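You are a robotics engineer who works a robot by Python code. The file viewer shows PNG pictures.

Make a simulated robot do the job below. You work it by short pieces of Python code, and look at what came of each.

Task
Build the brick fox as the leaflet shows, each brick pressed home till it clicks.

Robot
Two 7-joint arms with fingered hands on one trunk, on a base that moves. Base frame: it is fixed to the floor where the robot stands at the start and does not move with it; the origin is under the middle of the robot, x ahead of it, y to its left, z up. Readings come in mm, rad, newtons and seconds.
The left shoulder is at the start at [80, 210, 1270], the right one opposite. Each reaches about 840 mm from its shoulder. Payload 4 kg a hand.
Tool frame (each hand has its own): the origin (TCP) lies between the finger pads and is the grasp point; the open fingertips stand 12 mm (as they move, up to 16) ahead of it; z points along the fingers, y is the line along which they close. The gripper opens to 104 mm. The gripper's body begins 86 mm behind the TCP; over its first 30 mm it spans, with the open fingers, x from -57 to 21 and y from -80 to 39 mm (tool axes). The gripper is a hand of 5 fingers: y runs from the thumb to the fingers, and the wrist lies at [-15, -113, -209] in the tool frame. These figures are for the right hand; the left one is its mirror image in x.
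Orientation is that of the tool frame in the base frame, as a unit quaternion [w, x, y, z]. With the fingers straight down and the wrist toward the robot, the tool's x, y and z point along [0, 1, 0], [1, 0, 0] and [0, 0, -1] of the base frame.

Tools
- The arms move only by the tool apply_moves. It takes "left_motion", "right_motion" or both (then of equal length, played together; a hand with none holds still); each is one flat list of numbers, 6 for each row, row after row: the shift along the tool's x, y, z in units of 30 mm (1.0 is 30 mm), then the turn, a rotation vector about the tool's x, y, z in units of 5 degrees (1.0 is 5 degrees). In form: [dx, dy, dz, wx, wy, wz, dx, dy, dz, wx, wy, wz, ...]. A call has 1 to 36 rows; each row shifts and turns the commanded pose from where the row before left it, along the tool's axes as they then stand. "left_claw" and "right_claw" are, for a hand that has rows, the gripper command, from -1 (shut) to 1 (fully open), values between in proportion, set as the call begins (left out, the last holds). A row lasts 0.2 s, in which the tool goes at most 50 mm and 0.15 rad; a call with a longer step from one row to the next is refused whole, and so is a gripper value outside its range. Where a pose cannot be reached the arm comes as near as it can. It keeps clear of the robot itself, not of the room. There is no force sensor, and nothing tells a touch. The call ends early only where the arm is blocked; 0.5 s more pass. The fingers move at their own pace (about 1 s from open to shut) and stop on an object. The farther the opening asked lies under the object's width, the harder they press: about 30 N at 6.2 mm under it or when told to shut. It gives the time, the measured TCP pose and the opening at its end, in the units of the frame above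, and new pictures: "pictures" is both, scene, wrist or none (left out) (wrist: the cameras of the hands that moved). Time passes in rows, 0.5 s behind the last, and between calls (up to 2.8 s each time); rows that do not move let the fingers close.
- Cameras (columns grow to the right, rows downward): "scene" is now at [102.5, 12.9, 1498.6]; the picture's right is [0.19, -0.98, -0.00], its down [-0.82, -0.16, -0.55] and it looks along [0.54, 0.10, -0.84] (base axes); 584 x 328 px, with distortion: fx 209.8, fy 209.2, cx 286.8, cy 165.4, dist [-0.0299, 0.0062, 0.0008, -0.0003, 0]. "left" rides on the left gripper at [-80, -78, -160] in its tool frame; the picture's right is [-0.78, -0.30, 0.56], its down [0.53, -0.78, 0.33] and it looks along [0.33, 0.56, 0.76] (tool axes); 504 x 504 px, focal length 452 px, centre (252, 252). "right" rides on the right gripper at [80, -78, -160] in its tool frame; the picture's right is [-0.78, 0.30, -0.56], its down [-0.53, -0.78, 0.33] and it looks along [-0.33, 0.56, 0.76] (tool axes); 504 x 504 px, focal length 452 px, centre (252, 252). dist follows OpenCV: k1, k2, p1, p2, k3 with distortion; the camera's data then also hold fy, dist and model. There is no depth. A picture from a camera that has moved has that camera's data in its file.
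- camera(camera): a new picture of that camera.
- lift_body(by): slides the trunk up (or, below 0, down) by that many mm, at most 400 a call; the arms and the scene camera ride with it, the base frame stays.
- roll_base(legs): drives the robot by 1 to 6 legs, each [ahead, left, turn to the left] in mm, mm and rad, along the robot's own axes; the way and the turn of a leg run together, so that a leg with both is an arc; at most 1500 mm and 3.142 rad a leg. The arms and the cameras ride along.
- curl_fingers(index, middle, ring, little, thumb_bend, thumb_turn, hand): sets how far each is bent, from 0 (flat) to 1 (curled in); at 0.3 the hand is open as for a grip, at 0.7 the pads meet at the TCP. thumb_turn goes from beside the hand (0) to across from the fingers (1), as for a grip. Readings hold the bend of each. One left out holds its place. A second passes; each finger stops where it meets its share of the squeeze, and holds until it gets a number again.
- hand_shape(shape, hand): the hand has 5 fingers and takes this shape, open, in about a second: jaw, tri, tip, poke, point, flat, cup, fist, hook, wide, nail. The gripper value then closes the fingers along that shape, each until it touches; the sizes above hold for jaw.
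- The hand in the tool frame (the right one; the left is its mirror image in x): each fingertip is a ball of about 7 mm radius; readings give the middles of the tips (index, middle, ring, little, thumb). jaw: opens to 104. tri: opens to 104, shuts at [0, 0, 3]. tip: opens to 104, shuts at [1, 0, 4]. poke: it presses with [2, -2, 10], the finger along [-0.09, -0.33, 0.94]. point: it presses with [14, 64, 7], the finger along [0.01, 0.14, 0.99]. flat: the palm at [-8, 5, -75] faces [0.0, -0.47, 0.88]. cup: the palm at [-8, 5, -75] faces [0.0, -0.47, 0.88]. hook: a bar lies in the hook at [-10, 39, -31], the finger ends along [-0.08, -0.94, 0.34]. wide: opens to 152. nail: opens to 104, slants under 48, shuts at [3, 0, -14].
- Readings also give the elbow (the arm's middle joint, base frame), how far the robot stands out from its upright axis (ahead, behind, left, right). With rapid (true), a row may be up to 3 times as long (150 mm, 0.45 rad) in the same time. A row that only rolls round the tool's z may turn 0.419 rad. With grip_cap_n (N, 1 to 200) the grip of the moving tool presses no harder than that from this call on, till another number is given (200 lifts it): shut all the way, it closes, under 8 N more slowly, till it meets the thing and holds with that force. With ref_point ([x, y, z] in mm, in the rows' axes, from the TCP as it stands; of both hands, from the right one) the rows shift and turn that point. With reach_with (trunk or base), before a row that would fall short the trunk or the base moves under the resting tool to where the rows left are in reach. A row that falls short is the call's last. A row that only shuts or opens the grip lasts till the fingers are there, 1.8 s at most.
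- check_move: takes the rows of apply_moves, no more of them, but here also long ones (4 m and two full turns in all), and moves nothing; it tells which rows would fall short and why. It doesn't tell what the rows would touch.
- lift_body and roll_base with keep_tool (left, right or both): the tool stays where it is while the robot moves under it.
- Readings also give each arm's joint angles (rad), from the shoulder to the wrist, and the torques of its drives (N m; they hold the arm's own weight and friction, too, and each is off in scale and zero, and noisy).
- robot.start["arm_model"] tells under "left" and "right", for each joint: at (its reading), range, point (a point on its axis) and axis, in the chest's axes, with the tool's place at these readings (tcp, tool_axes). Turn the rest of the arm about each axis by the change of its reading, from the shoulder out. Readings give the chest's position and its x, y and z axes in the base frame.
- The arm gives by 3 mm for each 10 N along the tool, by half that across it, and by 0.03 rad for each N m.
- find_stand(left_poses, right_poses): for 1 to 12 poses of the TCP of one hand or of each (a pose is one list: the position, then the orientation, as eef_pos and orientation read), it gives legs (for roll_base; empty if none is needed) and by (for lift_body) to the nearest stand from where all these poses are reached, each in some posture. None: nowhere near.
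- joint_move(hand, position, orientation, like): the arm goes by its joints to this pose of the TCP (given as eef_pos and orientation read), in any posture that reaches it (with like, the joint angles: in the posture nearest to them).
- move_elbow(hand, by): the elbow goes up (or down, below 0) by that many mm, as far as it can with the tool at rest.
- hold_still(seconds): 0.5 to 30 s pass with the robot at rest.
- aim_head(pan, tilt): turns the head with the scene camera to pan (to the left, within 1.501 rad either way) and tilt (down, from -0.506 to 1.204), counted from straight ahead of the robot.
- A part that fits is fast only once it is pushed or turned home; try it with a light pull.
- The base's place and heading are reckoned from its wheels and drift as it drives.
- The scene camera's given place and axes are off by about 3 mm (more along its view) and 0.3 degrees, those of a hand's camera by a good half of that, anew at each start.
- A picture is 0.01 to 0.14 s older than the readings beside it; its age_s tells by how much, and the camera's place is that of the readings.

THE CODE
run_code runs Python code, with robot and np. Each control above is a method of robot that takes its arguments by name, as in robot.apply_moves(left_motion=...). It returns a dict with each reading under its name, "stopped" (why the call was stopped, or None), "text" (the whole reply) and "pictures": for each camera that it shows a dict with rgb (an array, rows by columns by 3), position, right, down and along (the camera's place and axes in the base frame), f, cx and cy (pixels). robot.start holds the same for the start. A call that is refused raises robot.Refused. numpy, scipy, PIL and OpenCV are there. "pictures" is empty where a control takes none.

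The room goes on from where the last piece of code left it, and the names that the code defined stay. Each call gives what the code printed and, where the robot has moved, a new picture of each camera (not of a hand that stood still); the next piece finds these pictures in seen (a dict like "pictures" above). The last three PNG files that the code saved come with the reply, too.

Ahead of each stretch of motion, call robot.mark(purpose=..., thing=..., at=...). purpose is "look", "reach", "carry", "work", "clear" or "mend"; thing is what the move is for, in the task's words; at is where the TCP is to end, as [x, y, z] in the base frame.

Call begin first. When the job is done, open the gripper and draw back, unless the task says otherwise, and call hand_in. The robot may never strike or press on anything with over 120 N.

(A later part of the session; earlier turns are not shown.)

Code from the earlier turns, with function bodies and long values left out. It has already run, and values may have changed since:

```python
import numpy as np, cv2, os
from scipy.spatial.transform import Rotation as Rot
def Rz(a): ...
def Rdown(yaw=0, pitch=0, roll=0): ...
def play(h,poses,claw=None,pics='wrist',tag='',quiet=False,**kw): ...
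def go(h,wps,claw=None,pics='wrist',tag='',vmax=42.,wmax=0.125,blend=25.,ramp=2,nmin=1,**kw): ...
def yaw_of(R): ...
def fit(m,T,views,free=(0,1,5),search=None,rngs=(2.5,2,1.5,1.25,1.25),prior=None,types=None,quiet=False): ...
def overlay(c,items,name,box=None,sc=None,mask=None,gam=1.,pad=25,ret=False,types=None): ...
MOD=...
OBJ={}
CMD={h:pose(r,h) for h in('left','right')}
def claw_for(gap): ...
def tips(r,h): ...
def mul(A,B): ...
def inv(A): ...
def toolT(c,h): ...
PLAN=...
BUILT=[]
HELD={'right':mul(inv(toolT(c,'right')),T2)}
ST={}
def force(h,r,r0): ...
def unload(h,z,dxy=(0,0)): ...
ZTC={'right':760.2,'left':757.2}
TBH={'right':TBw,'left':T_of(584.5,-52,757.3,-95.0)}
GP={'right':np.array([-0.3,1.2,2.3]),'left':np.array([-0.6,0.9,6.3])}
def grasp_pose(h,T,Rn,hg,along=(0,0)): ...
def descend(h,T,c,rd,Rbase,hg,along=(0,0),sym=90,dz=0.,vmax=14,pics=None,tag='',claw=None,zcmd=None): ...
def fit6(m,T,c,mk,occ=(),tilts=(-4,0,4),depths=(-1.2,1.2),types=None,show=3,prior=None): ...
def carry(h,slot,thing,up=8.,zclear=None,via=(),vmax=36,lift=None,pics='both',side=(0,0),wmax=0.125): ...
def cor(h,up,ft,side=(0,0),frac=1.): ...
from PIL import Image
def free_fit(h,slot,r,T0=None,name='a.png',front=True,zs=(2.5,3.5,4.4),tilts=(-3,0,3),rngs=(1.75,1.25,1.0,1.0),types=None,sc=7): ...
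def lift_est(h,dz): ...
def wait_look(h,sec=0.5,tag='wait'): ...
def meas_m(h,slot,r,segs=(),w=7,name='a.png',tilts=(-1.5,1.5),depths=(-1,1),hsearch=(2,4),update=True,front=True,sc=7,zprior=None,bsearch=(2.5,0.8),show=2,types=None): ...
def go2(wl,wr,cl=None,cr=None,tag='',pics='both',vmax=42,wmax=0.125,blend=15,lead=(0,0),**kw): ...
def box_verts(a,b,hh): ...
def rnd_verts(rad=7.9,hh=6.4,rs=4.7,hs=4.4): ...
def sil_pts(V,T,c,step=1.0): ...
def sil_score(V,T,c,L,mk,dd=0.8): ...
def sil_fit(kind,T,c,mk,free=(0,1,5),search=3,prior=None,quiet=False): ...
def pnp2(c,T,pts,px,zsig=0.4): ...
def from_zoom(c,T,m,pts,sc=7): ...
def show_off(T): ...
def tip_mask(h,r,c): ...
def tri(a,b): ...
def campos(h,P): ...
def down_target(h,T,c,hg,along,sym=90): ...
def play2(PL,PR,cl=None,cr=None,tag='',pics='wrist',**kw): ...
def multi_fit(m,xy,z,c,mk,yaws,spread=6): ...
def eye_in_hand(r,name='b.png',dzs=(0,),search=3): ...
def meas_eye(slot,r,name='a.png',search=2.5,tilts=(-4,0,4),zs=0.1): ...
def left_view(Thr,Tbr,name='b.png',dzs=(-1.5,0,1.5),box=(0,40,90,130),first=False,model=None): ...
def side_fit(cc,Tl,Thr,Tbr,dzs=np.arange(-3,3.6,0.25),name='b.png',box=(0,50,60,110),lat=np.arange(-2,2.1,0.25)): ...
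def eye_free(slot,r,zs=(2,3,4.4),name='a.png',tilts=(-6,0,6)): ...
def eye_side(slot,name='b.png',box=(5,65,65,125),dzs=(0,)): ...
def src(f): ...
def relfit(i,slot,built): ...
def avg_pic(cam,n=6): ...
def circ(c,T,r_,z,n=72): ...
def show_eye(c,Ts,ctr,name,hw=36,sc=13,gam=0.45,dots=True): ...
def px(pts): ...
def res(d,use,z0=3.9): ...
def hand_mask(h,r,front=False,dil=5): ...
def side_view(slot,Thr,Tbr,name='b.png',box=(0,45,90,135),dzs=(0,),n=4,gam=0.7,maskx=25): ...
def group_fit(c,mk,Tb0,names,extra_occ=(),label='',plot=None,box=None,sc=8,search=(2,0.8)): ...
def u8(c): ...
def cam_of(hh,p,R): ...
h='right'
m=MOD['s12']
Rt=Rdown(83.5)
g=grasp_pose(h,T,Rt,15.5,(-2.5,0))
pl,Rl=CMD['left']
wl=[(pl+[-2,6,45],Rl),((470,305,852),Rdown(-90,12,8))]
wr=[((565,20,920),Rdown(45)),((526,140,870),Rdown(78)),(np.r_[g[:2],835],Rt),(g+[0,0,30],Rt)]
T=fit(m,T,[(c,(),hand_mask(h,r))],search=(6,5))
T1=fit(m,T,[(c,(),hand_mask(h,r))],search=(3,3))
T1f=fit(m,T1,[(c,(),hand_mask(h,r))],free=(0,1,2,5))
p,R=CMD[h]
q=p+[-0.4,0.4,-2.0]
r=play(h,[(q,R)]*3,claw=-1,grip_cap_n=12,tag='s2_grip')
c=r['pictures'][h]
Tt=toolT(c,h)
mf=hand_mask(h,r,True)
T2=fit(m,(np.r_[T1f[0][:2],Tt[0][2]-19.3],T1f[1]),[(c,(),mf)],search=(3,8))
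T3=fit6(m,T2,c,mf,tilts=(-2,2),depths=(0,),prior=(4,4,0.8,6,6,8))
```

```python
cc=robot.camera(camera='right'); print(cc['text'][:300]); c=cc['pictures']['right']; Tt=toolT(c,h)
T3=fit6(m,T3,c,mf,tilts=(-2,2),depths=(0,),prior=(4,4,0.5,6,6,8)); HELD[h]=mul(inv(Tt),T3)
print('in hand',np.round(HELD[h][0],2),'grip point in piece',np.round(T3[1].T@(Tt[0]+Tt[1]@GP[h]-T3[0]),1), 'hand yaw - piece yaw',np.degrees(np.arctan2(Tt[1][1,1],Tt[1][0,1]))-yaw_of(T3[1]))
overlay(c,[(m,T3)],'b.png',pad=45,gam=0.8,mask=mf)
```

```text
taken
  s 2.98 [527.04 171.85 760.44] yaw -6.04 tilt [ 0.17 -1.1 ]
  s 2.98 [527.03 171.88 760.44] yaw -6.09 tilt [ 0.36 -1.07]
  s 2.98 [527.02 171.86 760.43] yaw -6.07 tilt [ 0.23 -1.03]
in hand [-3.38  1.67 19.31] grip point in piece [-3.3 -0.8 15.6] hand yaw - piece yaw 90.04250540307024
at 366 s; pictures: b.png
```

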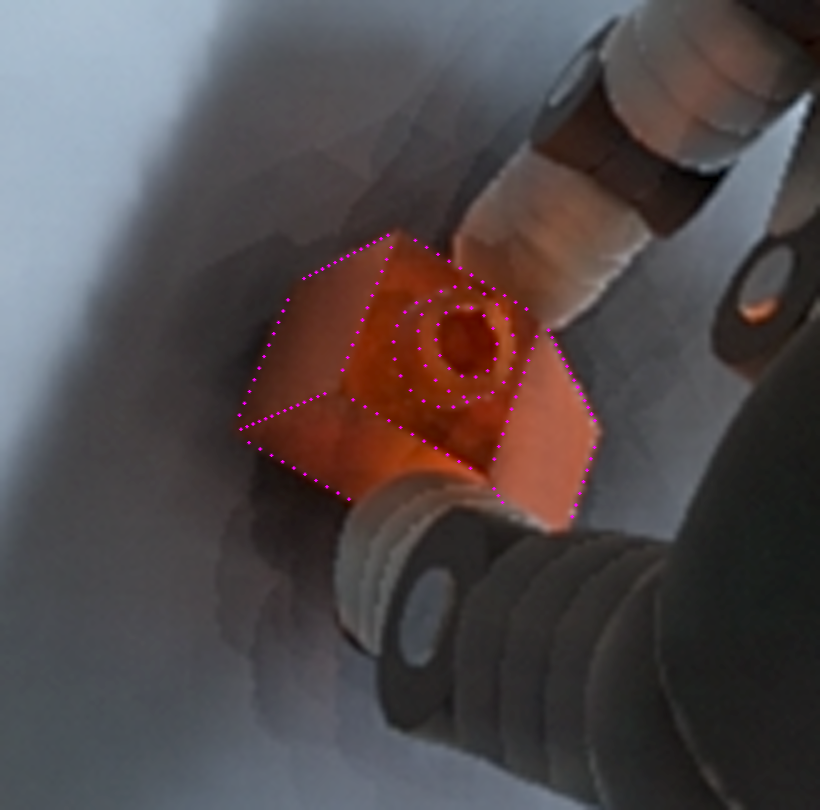

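```python
r=wait_look(h,0.7,'s2_grip2'); tips(r,h); print(r['right_finger_gap']); c=r['pictures'][h]; Tt=toolT(c,h); mf=hand_mask(h,r,True)
T2=fit(m,T3,[(c,(),mf)],search=(3,8))
T3=fit6(m,T2,c,mf,tilts=(-2,2),depths=(0,),prior=(4,4,0.5,6,6,8)); HELD[h]=mul(inv(Tt),T3)
print('in hand',np.round(HELD[h][0],2),'grip point in piece',np.round(T3[1].T@(Tt[0]+Tt[1]@GP[h]-T3[0]),1), 'hand yaw - piece yaw',np.degrees(np.arctan2(Tt[1][1,1],Tt[1][0,1]))-yaw_of(T3[1]))
overlay(c,[(m,T3)],'b.png',pad=45,gam=0.8,mask=mf)
```

```text
tips [[1.2, 11.1, 4.1], [-9.6, -3.0, -50.6], [-25.5, -7.3, -58.1], [-35.8, -8.4, -64.7], [-0.4, -13.9, 2.1]] bend [0.66, 0.95, 0.97, 0.99, 0.64, 1.0]
13.5
fit [527.   171.26 760.44] yaw -5.46 tilt [ 0.18 -1.1 ] n 155 med 0.18
  s 2.82 [526.91 171.17 760.51] yaw -5.16 tilt [-0.27 -0.76]
  s 2.82 [526.89 171.19 760.5 ] yaw -5.09 tilt [-0.18 -0.65]
  s 2.81 [526.91 171.15 760.5 ] yaw -5.14 tilt [-0.5  -0.71]
in hand [-3.09  1.26 18.94] grip point in piece [-3.1 -0.5 15.2] hand yaw - piece yaw 89.16936418688547
at 366 s; pictures: scene, right, b.png
```

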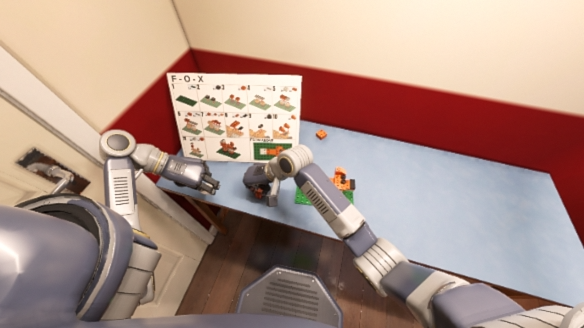

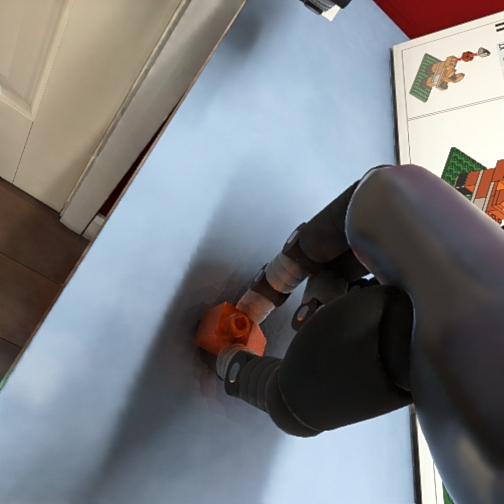

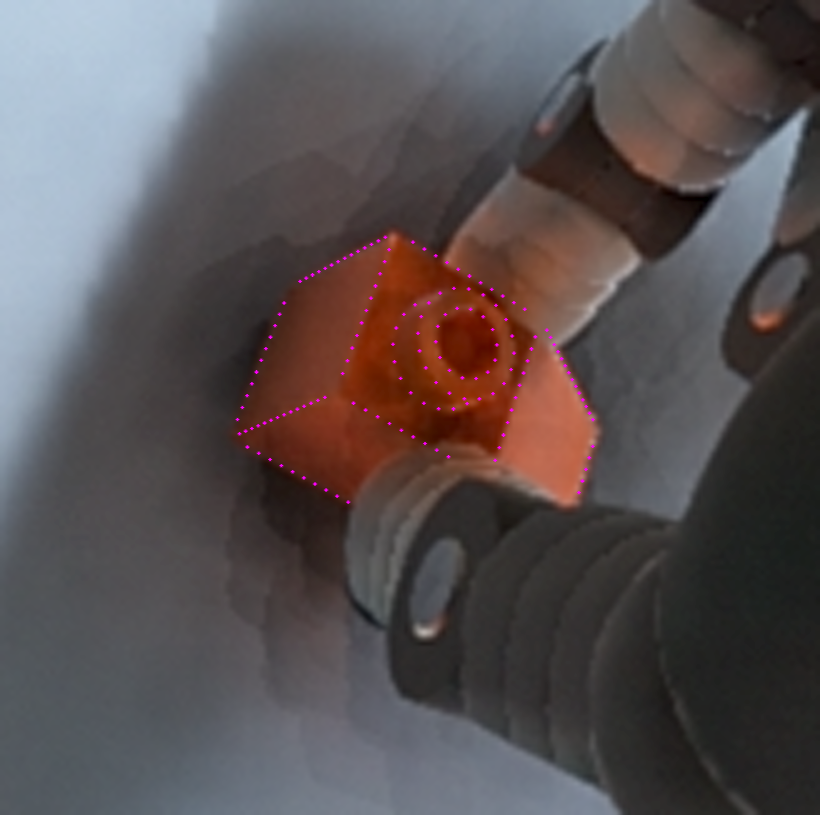

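```python
TBH['right']=(np.array([570.3,-47.2,760.5]),Rz(-86.8)); ST['TBright']=TBH['right']
r=carry(h,'earN','orange slope (near ear)',up=10,zclear=908,lift=812,via=[((528,95,900),Rdown(58))])
meas_m(h,'earN',r,bsearch=(4,1.2),hsearch=(2,6),zprior=0.5)
```

```text
right t 369.8 pos [547.2 -79.7 894.4] meas-cmd [-0.7 -1.2  2.5] rot deg [ 0.04 -0.04  0.06] gap 12.4 stopped None
tips [[1.3, 11.8, 3.7], [-8.0, -1.5, -58.6], [-25.2, -5.7, -64.9], [-36.6, -5.1, -71.4], [0.5, -13.2, 2.7]] bend [0.66, 1.0, 1.0, 1.0, 0.65, 1.0]
base [570.65 -46.8  759.88] -86.86 s 4.48 | in hand [-2.27  1.43 18.9 ] | off (fox axes: to head, away, up) [ 0.44  0.82 12.98] yaw -0.29 tilt [ 0.61 -0.19] s 3.82
at 370 s; pictures: scene, right, a.png
```

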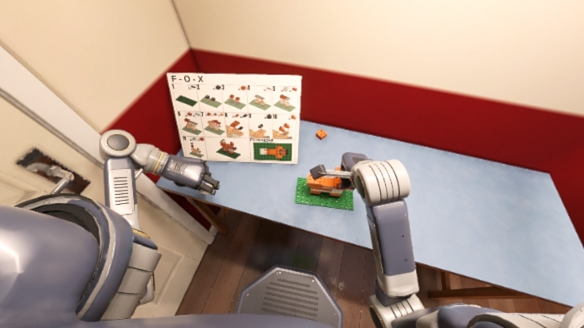

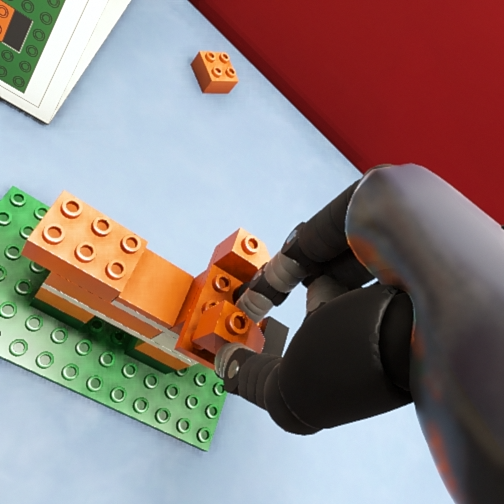

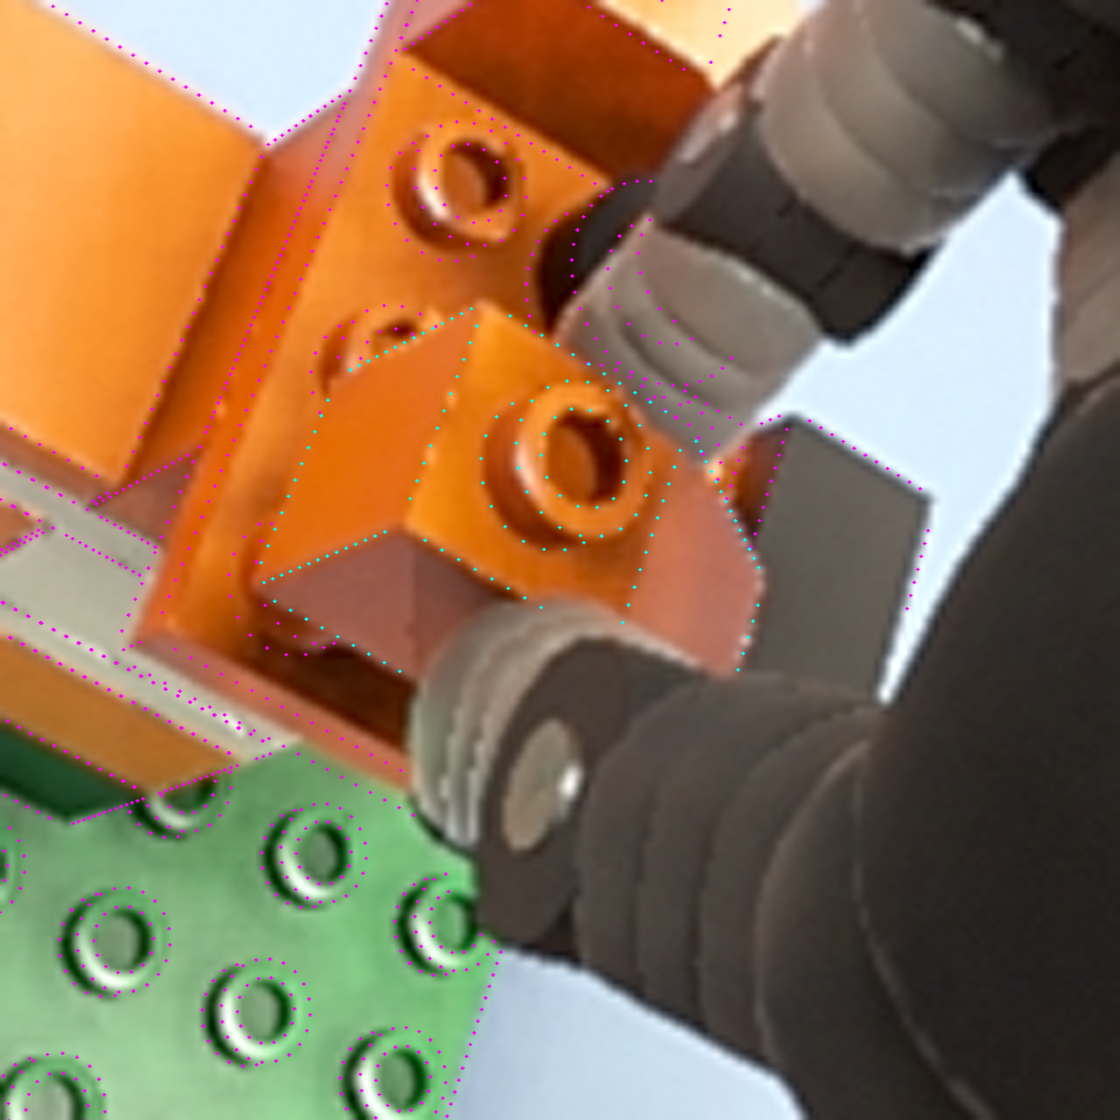

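```python
PLAN0=dict(PLAN); P0=(PLAN0['brow'][1][0],np.eye(3)); D=(np.array([0.0,0.25,0.3]),Rot.from_rotvec(np.radians([-1.15,0,0])).as_matrix())
for n in('brow','eyeN','eyeF','earF','earN'): PLAN[n]=(PLAN0[n][0],mul(mul(mul(P0,D),inv(P0)),PLAN0[n][1]))
meas_m(h,'earN',r,hsearch=(1,2),zprior=0.5,name=None)
tg=cor(h,7.0,0.0,side=(0,-0.2))
r=go(h,[tg],tag='earN_near',vmax=4,nmin=2,ramp=0); tips(r,h); ST['r0']=r
meas_m(h,'earN',r,hsearch=(1.5,3),zprior=0.5)
cl=u8(avg_pic('left',4)); Image.fromarray(cv2.resize(cl['rgb'][0:170,60:230],None,fx=6,fy=6,interpolation=cv2.INTER_CUBIC)).save('b.png')
```

```text
base [570.62 -46.78 759.94] -86.84 s 4.59 | in hand [-2.25  1.41 18.85] | off (fox axes: to head, away, up) [ 0.37  0.38 12.2 ] yaw -0.30 tilt [ 0.61 -0.19] s 3.82
right t 370.7 pos [548.  -80.2 888.3] meas-cmd [ 0.8 -2.   1.6] rot deg [-0.12 -0.04 -0.24] gap 12.4 stopped None
tips [[1.3, 11.8, 3.7], [-8.0, -1.5, -58.6], [-25.2, -5.7, -64.9], [-36.6, -5.1, -71.4], [0.5, -13.2, 2.7]] bend [0.66, 1.0, 1.0, 1.0, 0.65, 1.0]
base [570.56 -46.23 760.61] -86.84 s 4.58 | in hand [-2.15  1.24 18.83] | off (fox axes: to head, away, up) [-0.25  0.39  5.57] yaw -0.47 tilt [0.69 0.18] s 3.92
at 371 s; pictures: scene, right, a.png, b.png
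```

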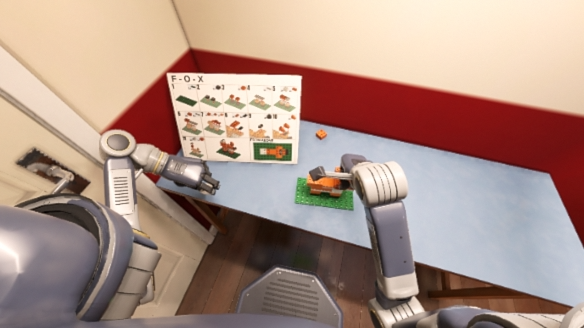

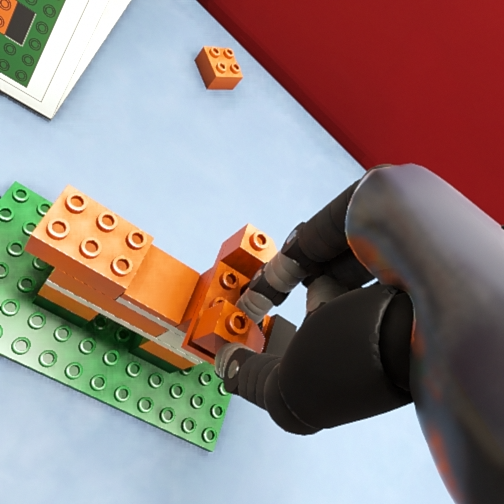

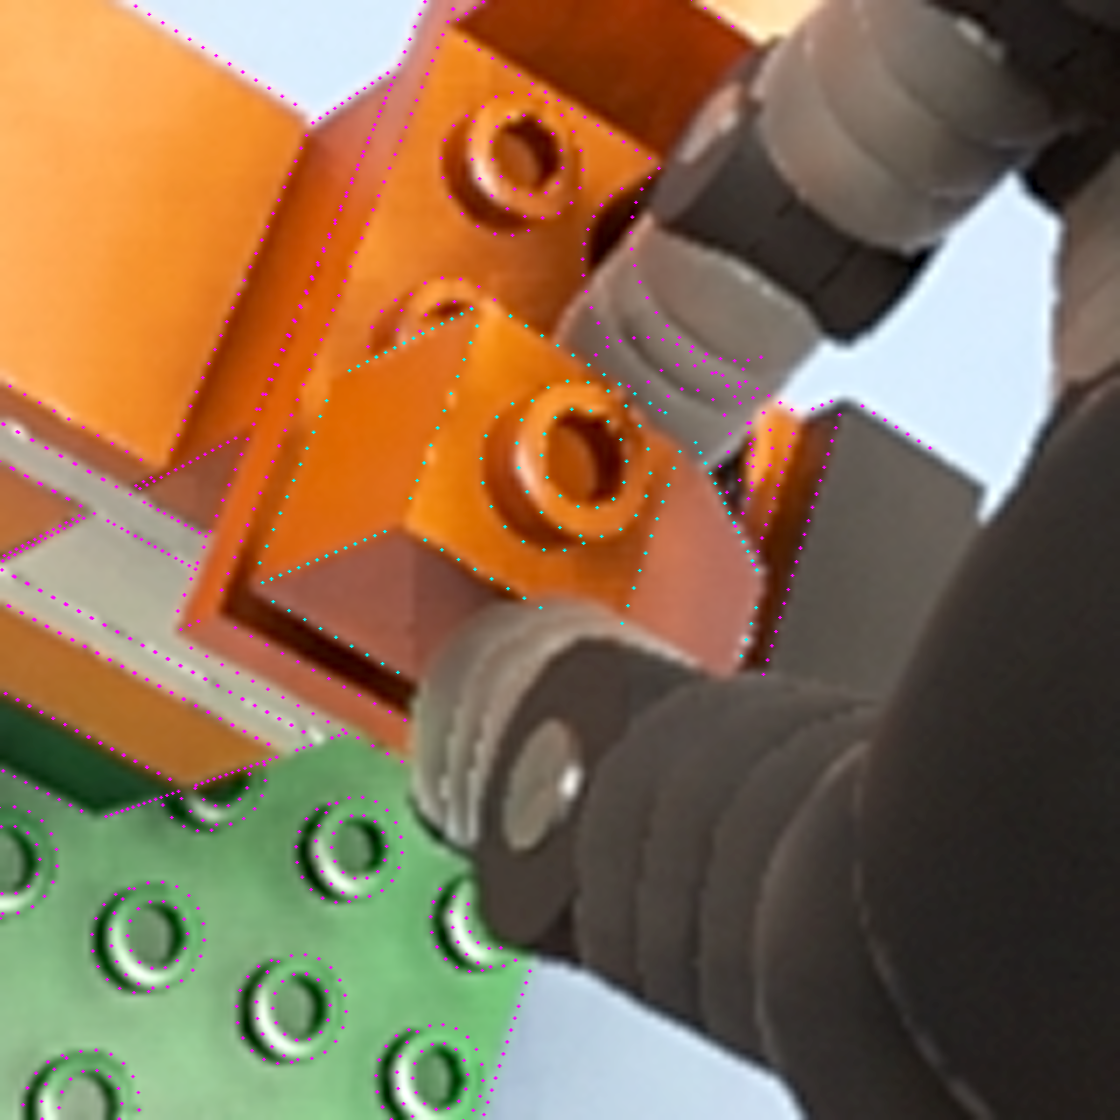

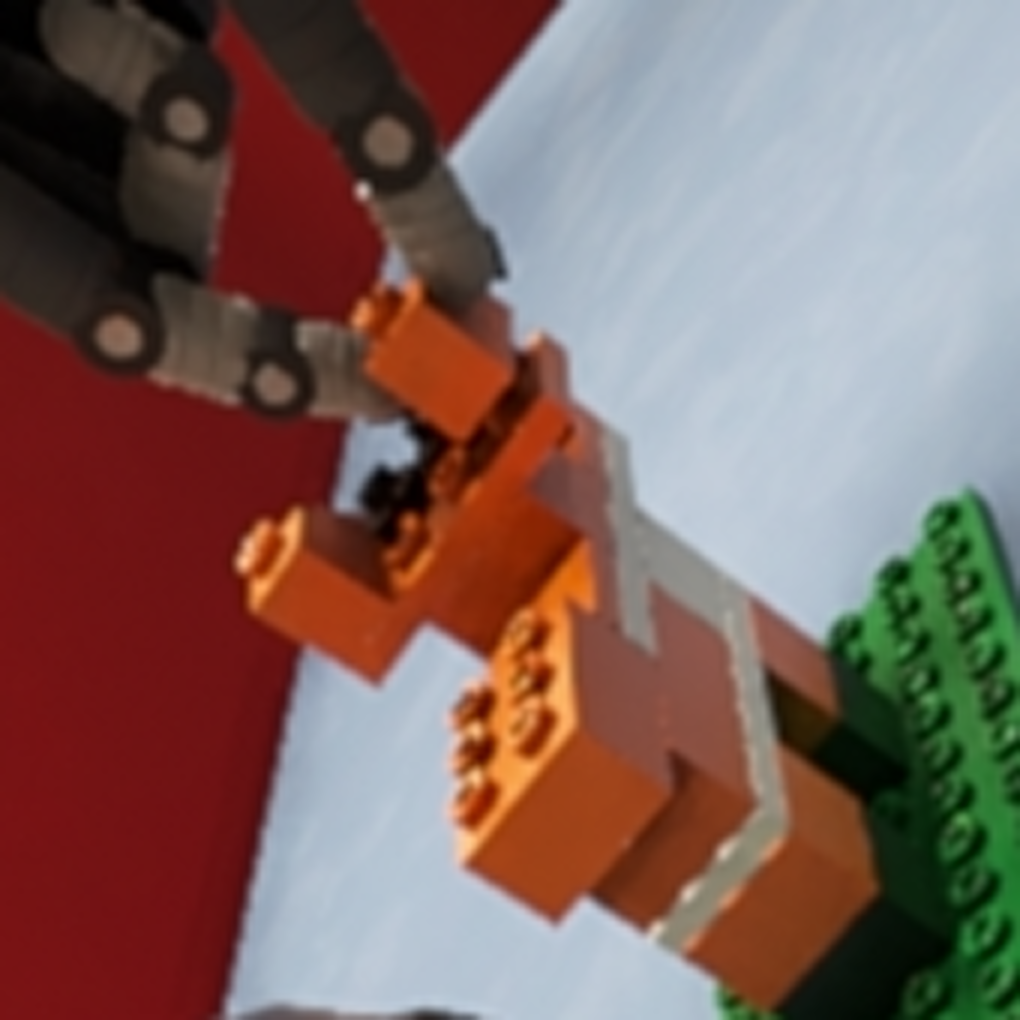

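```python
tg=cor(h,1.5,0.0,side=(0,0.0)); p,R=CMD[h]
poses=[(np.r_[tg[0][:2],p[2]-0.3],tg[1]),(np.r_[tg[0][:2],p[2]-2.2],tg[1]),tg]
r=play(h,poses,tag='earN_touch'); tips(r,h); print(force(h,r,ST['r0']))
meas_m(h,'earN',r,hsearch=(1.5,3),zprior=0.5)
cl=u8(avg_pic('left',4)); Image.fromarray(cv2.resize(cl['rgb'][20:130,90:200],None,fx=9,fy=9,interpolation=cv2.INTER_CUBIC)).save('b.png')
```

```text
right t 371.8 pos [545.8 -79.  885.8] meas-cmd [-1.  -0.6  3.2] rot deg [-0.12 -0.05 -0.14] gap 12.4 stopped None
tips [[1.3, 11.8, 3.7], [-8.0, -1.5, -58.6], [-25.2, -5.7, -64.9], [-36.6, -5.1, -71.4], [0.5, -13.2, 2.7]] bend [0.66, 1.0, 1.0, 1.0, 0.65, 1.0]
[ 1.6  1.5 -2.7]
base [569.93 -47.02 761.  ] -87.04 s 4.46 | in hand [-3.    1.34 18.79] | off (fox axes: to head, away, up) [0.62 0.53 2.69] yaw -0.03 tilt [-1.43  0.23] s 3.84
at 372 s; pictures: scene, right, a.png, b.png
```

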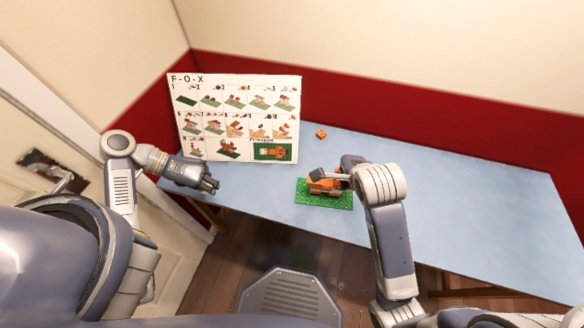

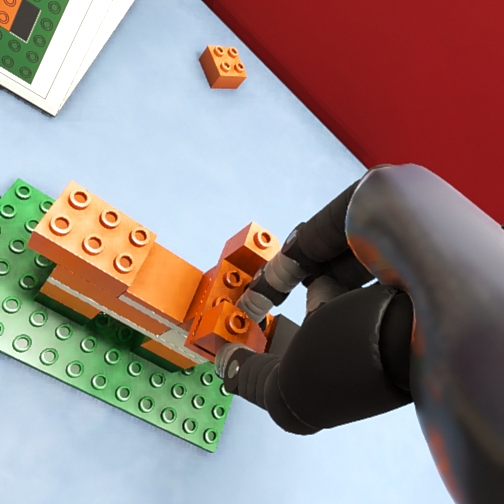

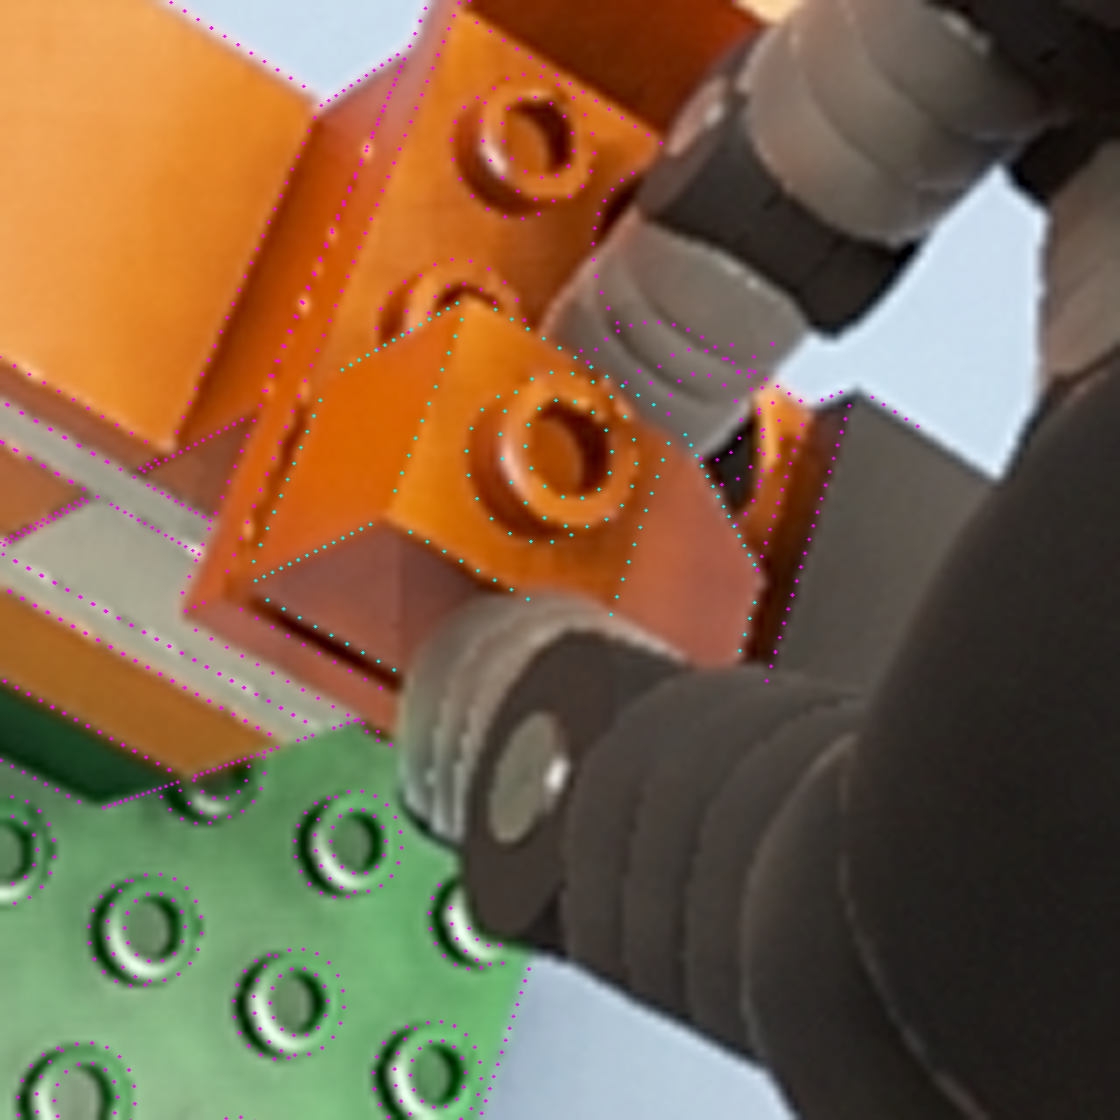

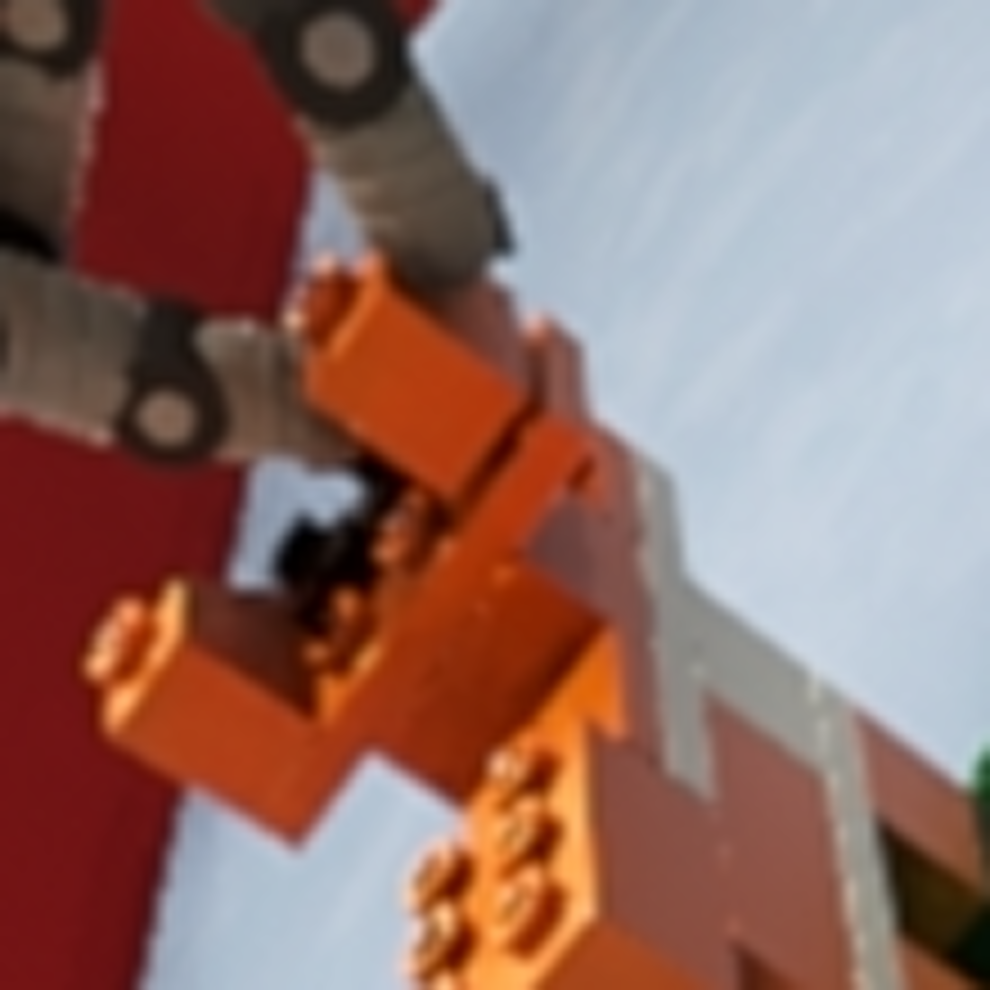

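```python
p,R=CMD[h]; sv=ST['Tb'][1]@[1.5,0.8,0]; sv[2]=0
robot.mark(purpose='work',thing='orange slope (near ear)',at=(p+[0,0,-1]).tolist())
r=play(h,[(p+[0,0,-1.5],R),(p+[0,0,-4.5]+sv*0.2,R),(p+[0,0,-7.5]+sv*0.6,R),(p+[0,0,-10]+sv,R),(p+[0,0,-10]+sv,R)],tag='earN_press'); tips(r,h); print(force(h,r,ST['r0']))
PLAN.update(PLAN0)
meas_m(h,'earN',r,hsearch=(1.5,3),depths=(-1,1,2.5))
cl=u8(avg_pic('left',4)); Image.fromarray(cv2.resize(cl['rgb'][20:130,90:200],None,fx=9,fy=9,interpolation=cv2.INTER_CUBIC)).save('b.png')
```

```text
right t 373.3 pos [546.4 -78.3 880. ] meas-cmd [-1.3  1.6  7.4] rot deg [ 0.06 -0.53 -0.23] gap 12.8 stopped None
tips [[1.4, 11.2, 2.6], [-8.0, -1.5, -58.6], [-25.2, -5.7, -64.9], [-36.6, -5.1, -71.4], [1.2, -14.1, 3.0]] bend [0.67, 1.0, 1.0, 1.0, 0.65, 1.0]
[  3.6   0.8 -13.5]
base [569.94 -44.8  760.65] -86.98 s 4.46 | in hand [-3.6   1.31 18.6 ] | off (fox axes: to head, away, up) [ 1.29  1.26 -1.72] yaw -0.30 tilt [-1.04 -0.63] s 3.70
at 373 s; pictures: scene, right, a.png, b.png
```

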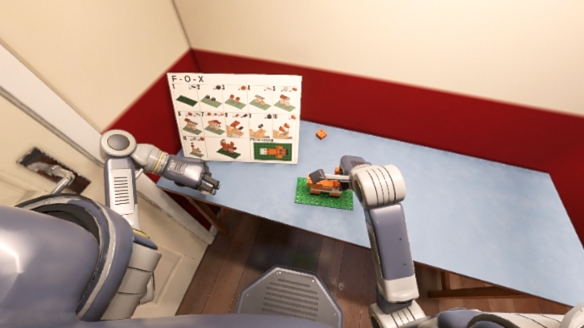

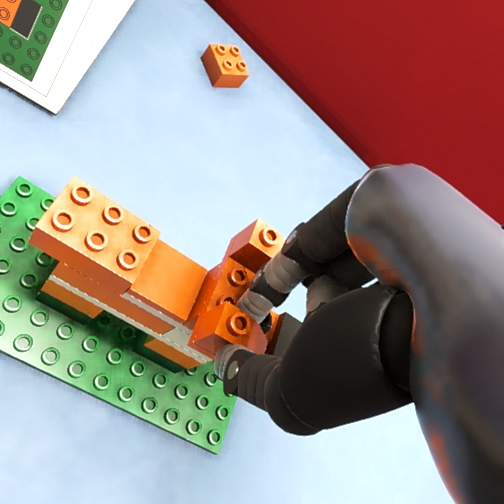

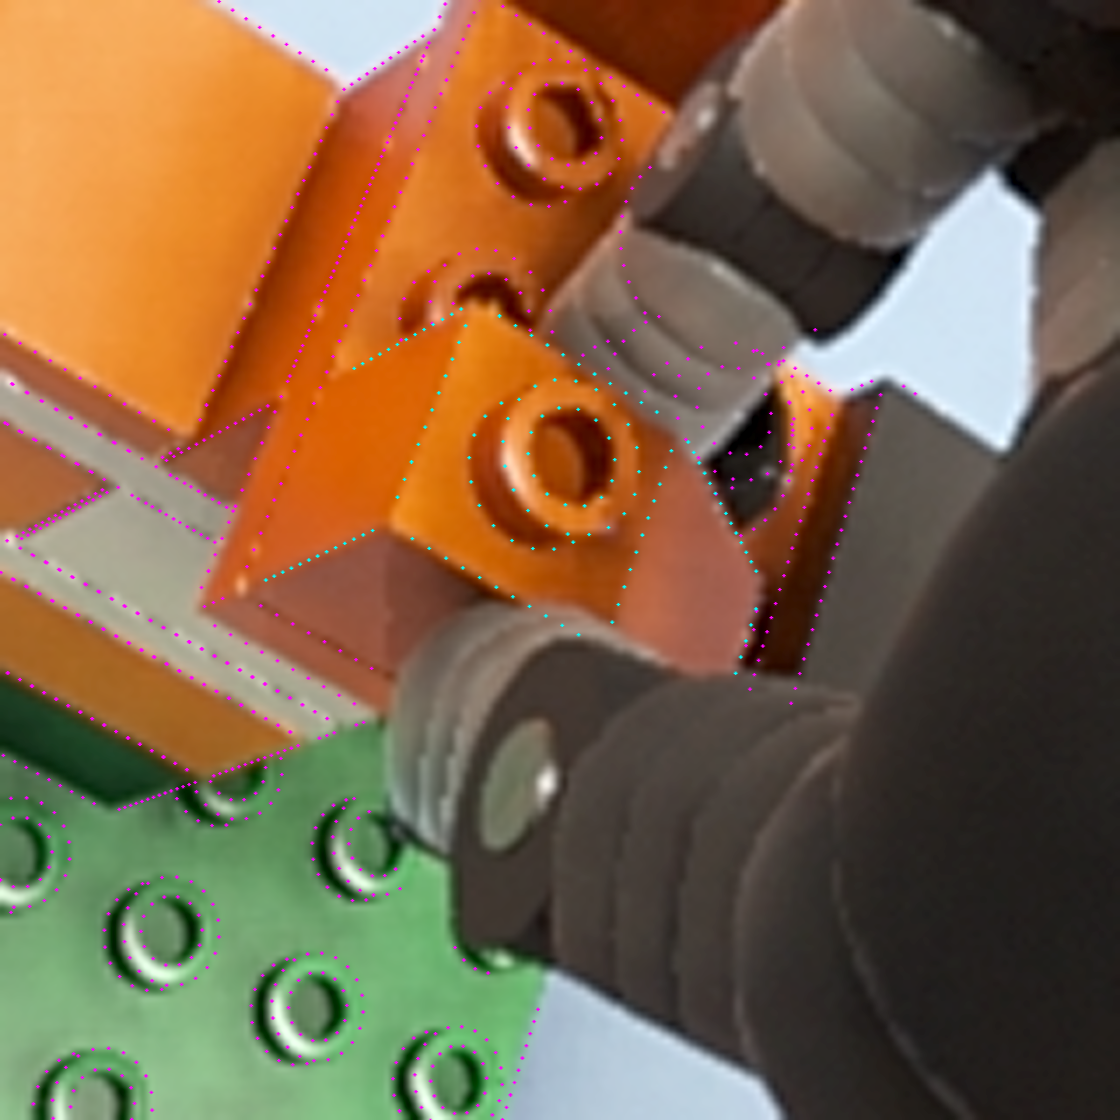

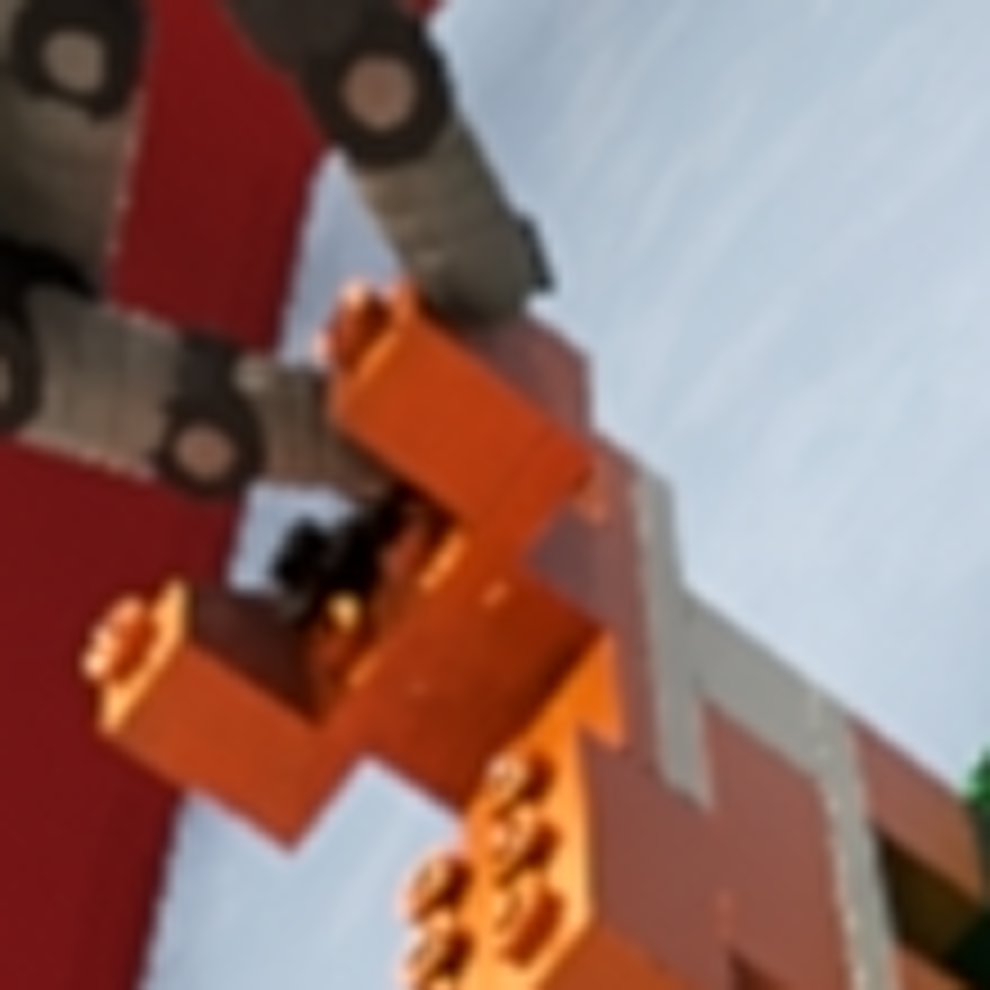

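```python
p,R=CMD[h]
robot.mark(purpose='clear',thing='orange slope (near ear)',at=[p[0],p[1],905.])
unload(h,879.6,dxy=(-0.5,0.9)); p,R=CMD[h]
r=play(h,[(p,R),(p+[0,0,2],R),(p+[0,0,9],R),(p+[0,0,18],R),(p+[0,0,26],R)],claw=claw_for(22),tag='earN_open'); tips(r,h)
BUILT.append('earN')
free_fit(h,'earN',r,zs=(0,1,2),tilts=(-3,0,3))
crr=u8(avg_pic('right',6))
group_fit(crr,hand_mask('right',r),ST['Tb'],['brow','eyeN','eyeF','earF','earN'],label='right',plot='b.png',box=(140,220,300,400),sc=6)
cl=u8(avg_pic('left',6)); Image.fromarray(cv2.resize(cl['rgb'][20:130,90:200],None,fx=9,fy=9,interpolation=cv2.INTER_CUBIC)).save('c.png')
```

```text
right t 376.2 pos [545.6 -78.9 907.8] meas-cmd [-1.6  0.1  2.2] rot deg [-0.12 -0.05 -0.14] gap 22.7 stopped None
tips [[0.2, 18.4, 3.7], [-7.6, -4.1, -46.8], [-25.0, -7.7, -55.9], [-37.0, -8.5, -61.8], [-0.6, -19.0, 2.4]] bend [0.6, 0.93, 0.95, 0.96, 0.61, 1.0]
base [572.18 -48.79 761.02] -88.43 s 4.55
  s 3.21 off (fox axes) [ 0.53  0.57 -0.45] yaw -0.50 tilt [-0.62 -0.77]
  s 3.18 off (fox axes) [ 0.26 -0.16  0.24] yaw -0.68 tilt [-0.65  0.38]
  s 2.67 off (fox axes) [0.16 0.27 0.01] yaw -1.04 tilt [ 1.37 -0.85]
  tip [-4.  17.7 41. ]  tip [ -2.3 -19.7  41.8]
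right group brow off [0.17 0.18 0.26] rot (about fox x,y,z) [ 0.26 -0.38  0.07] s 3.43 -> 3.49 base tilt [0.07 0.33]
at 376 s; pictures: scene, right, a.png, b.png, c.png
```

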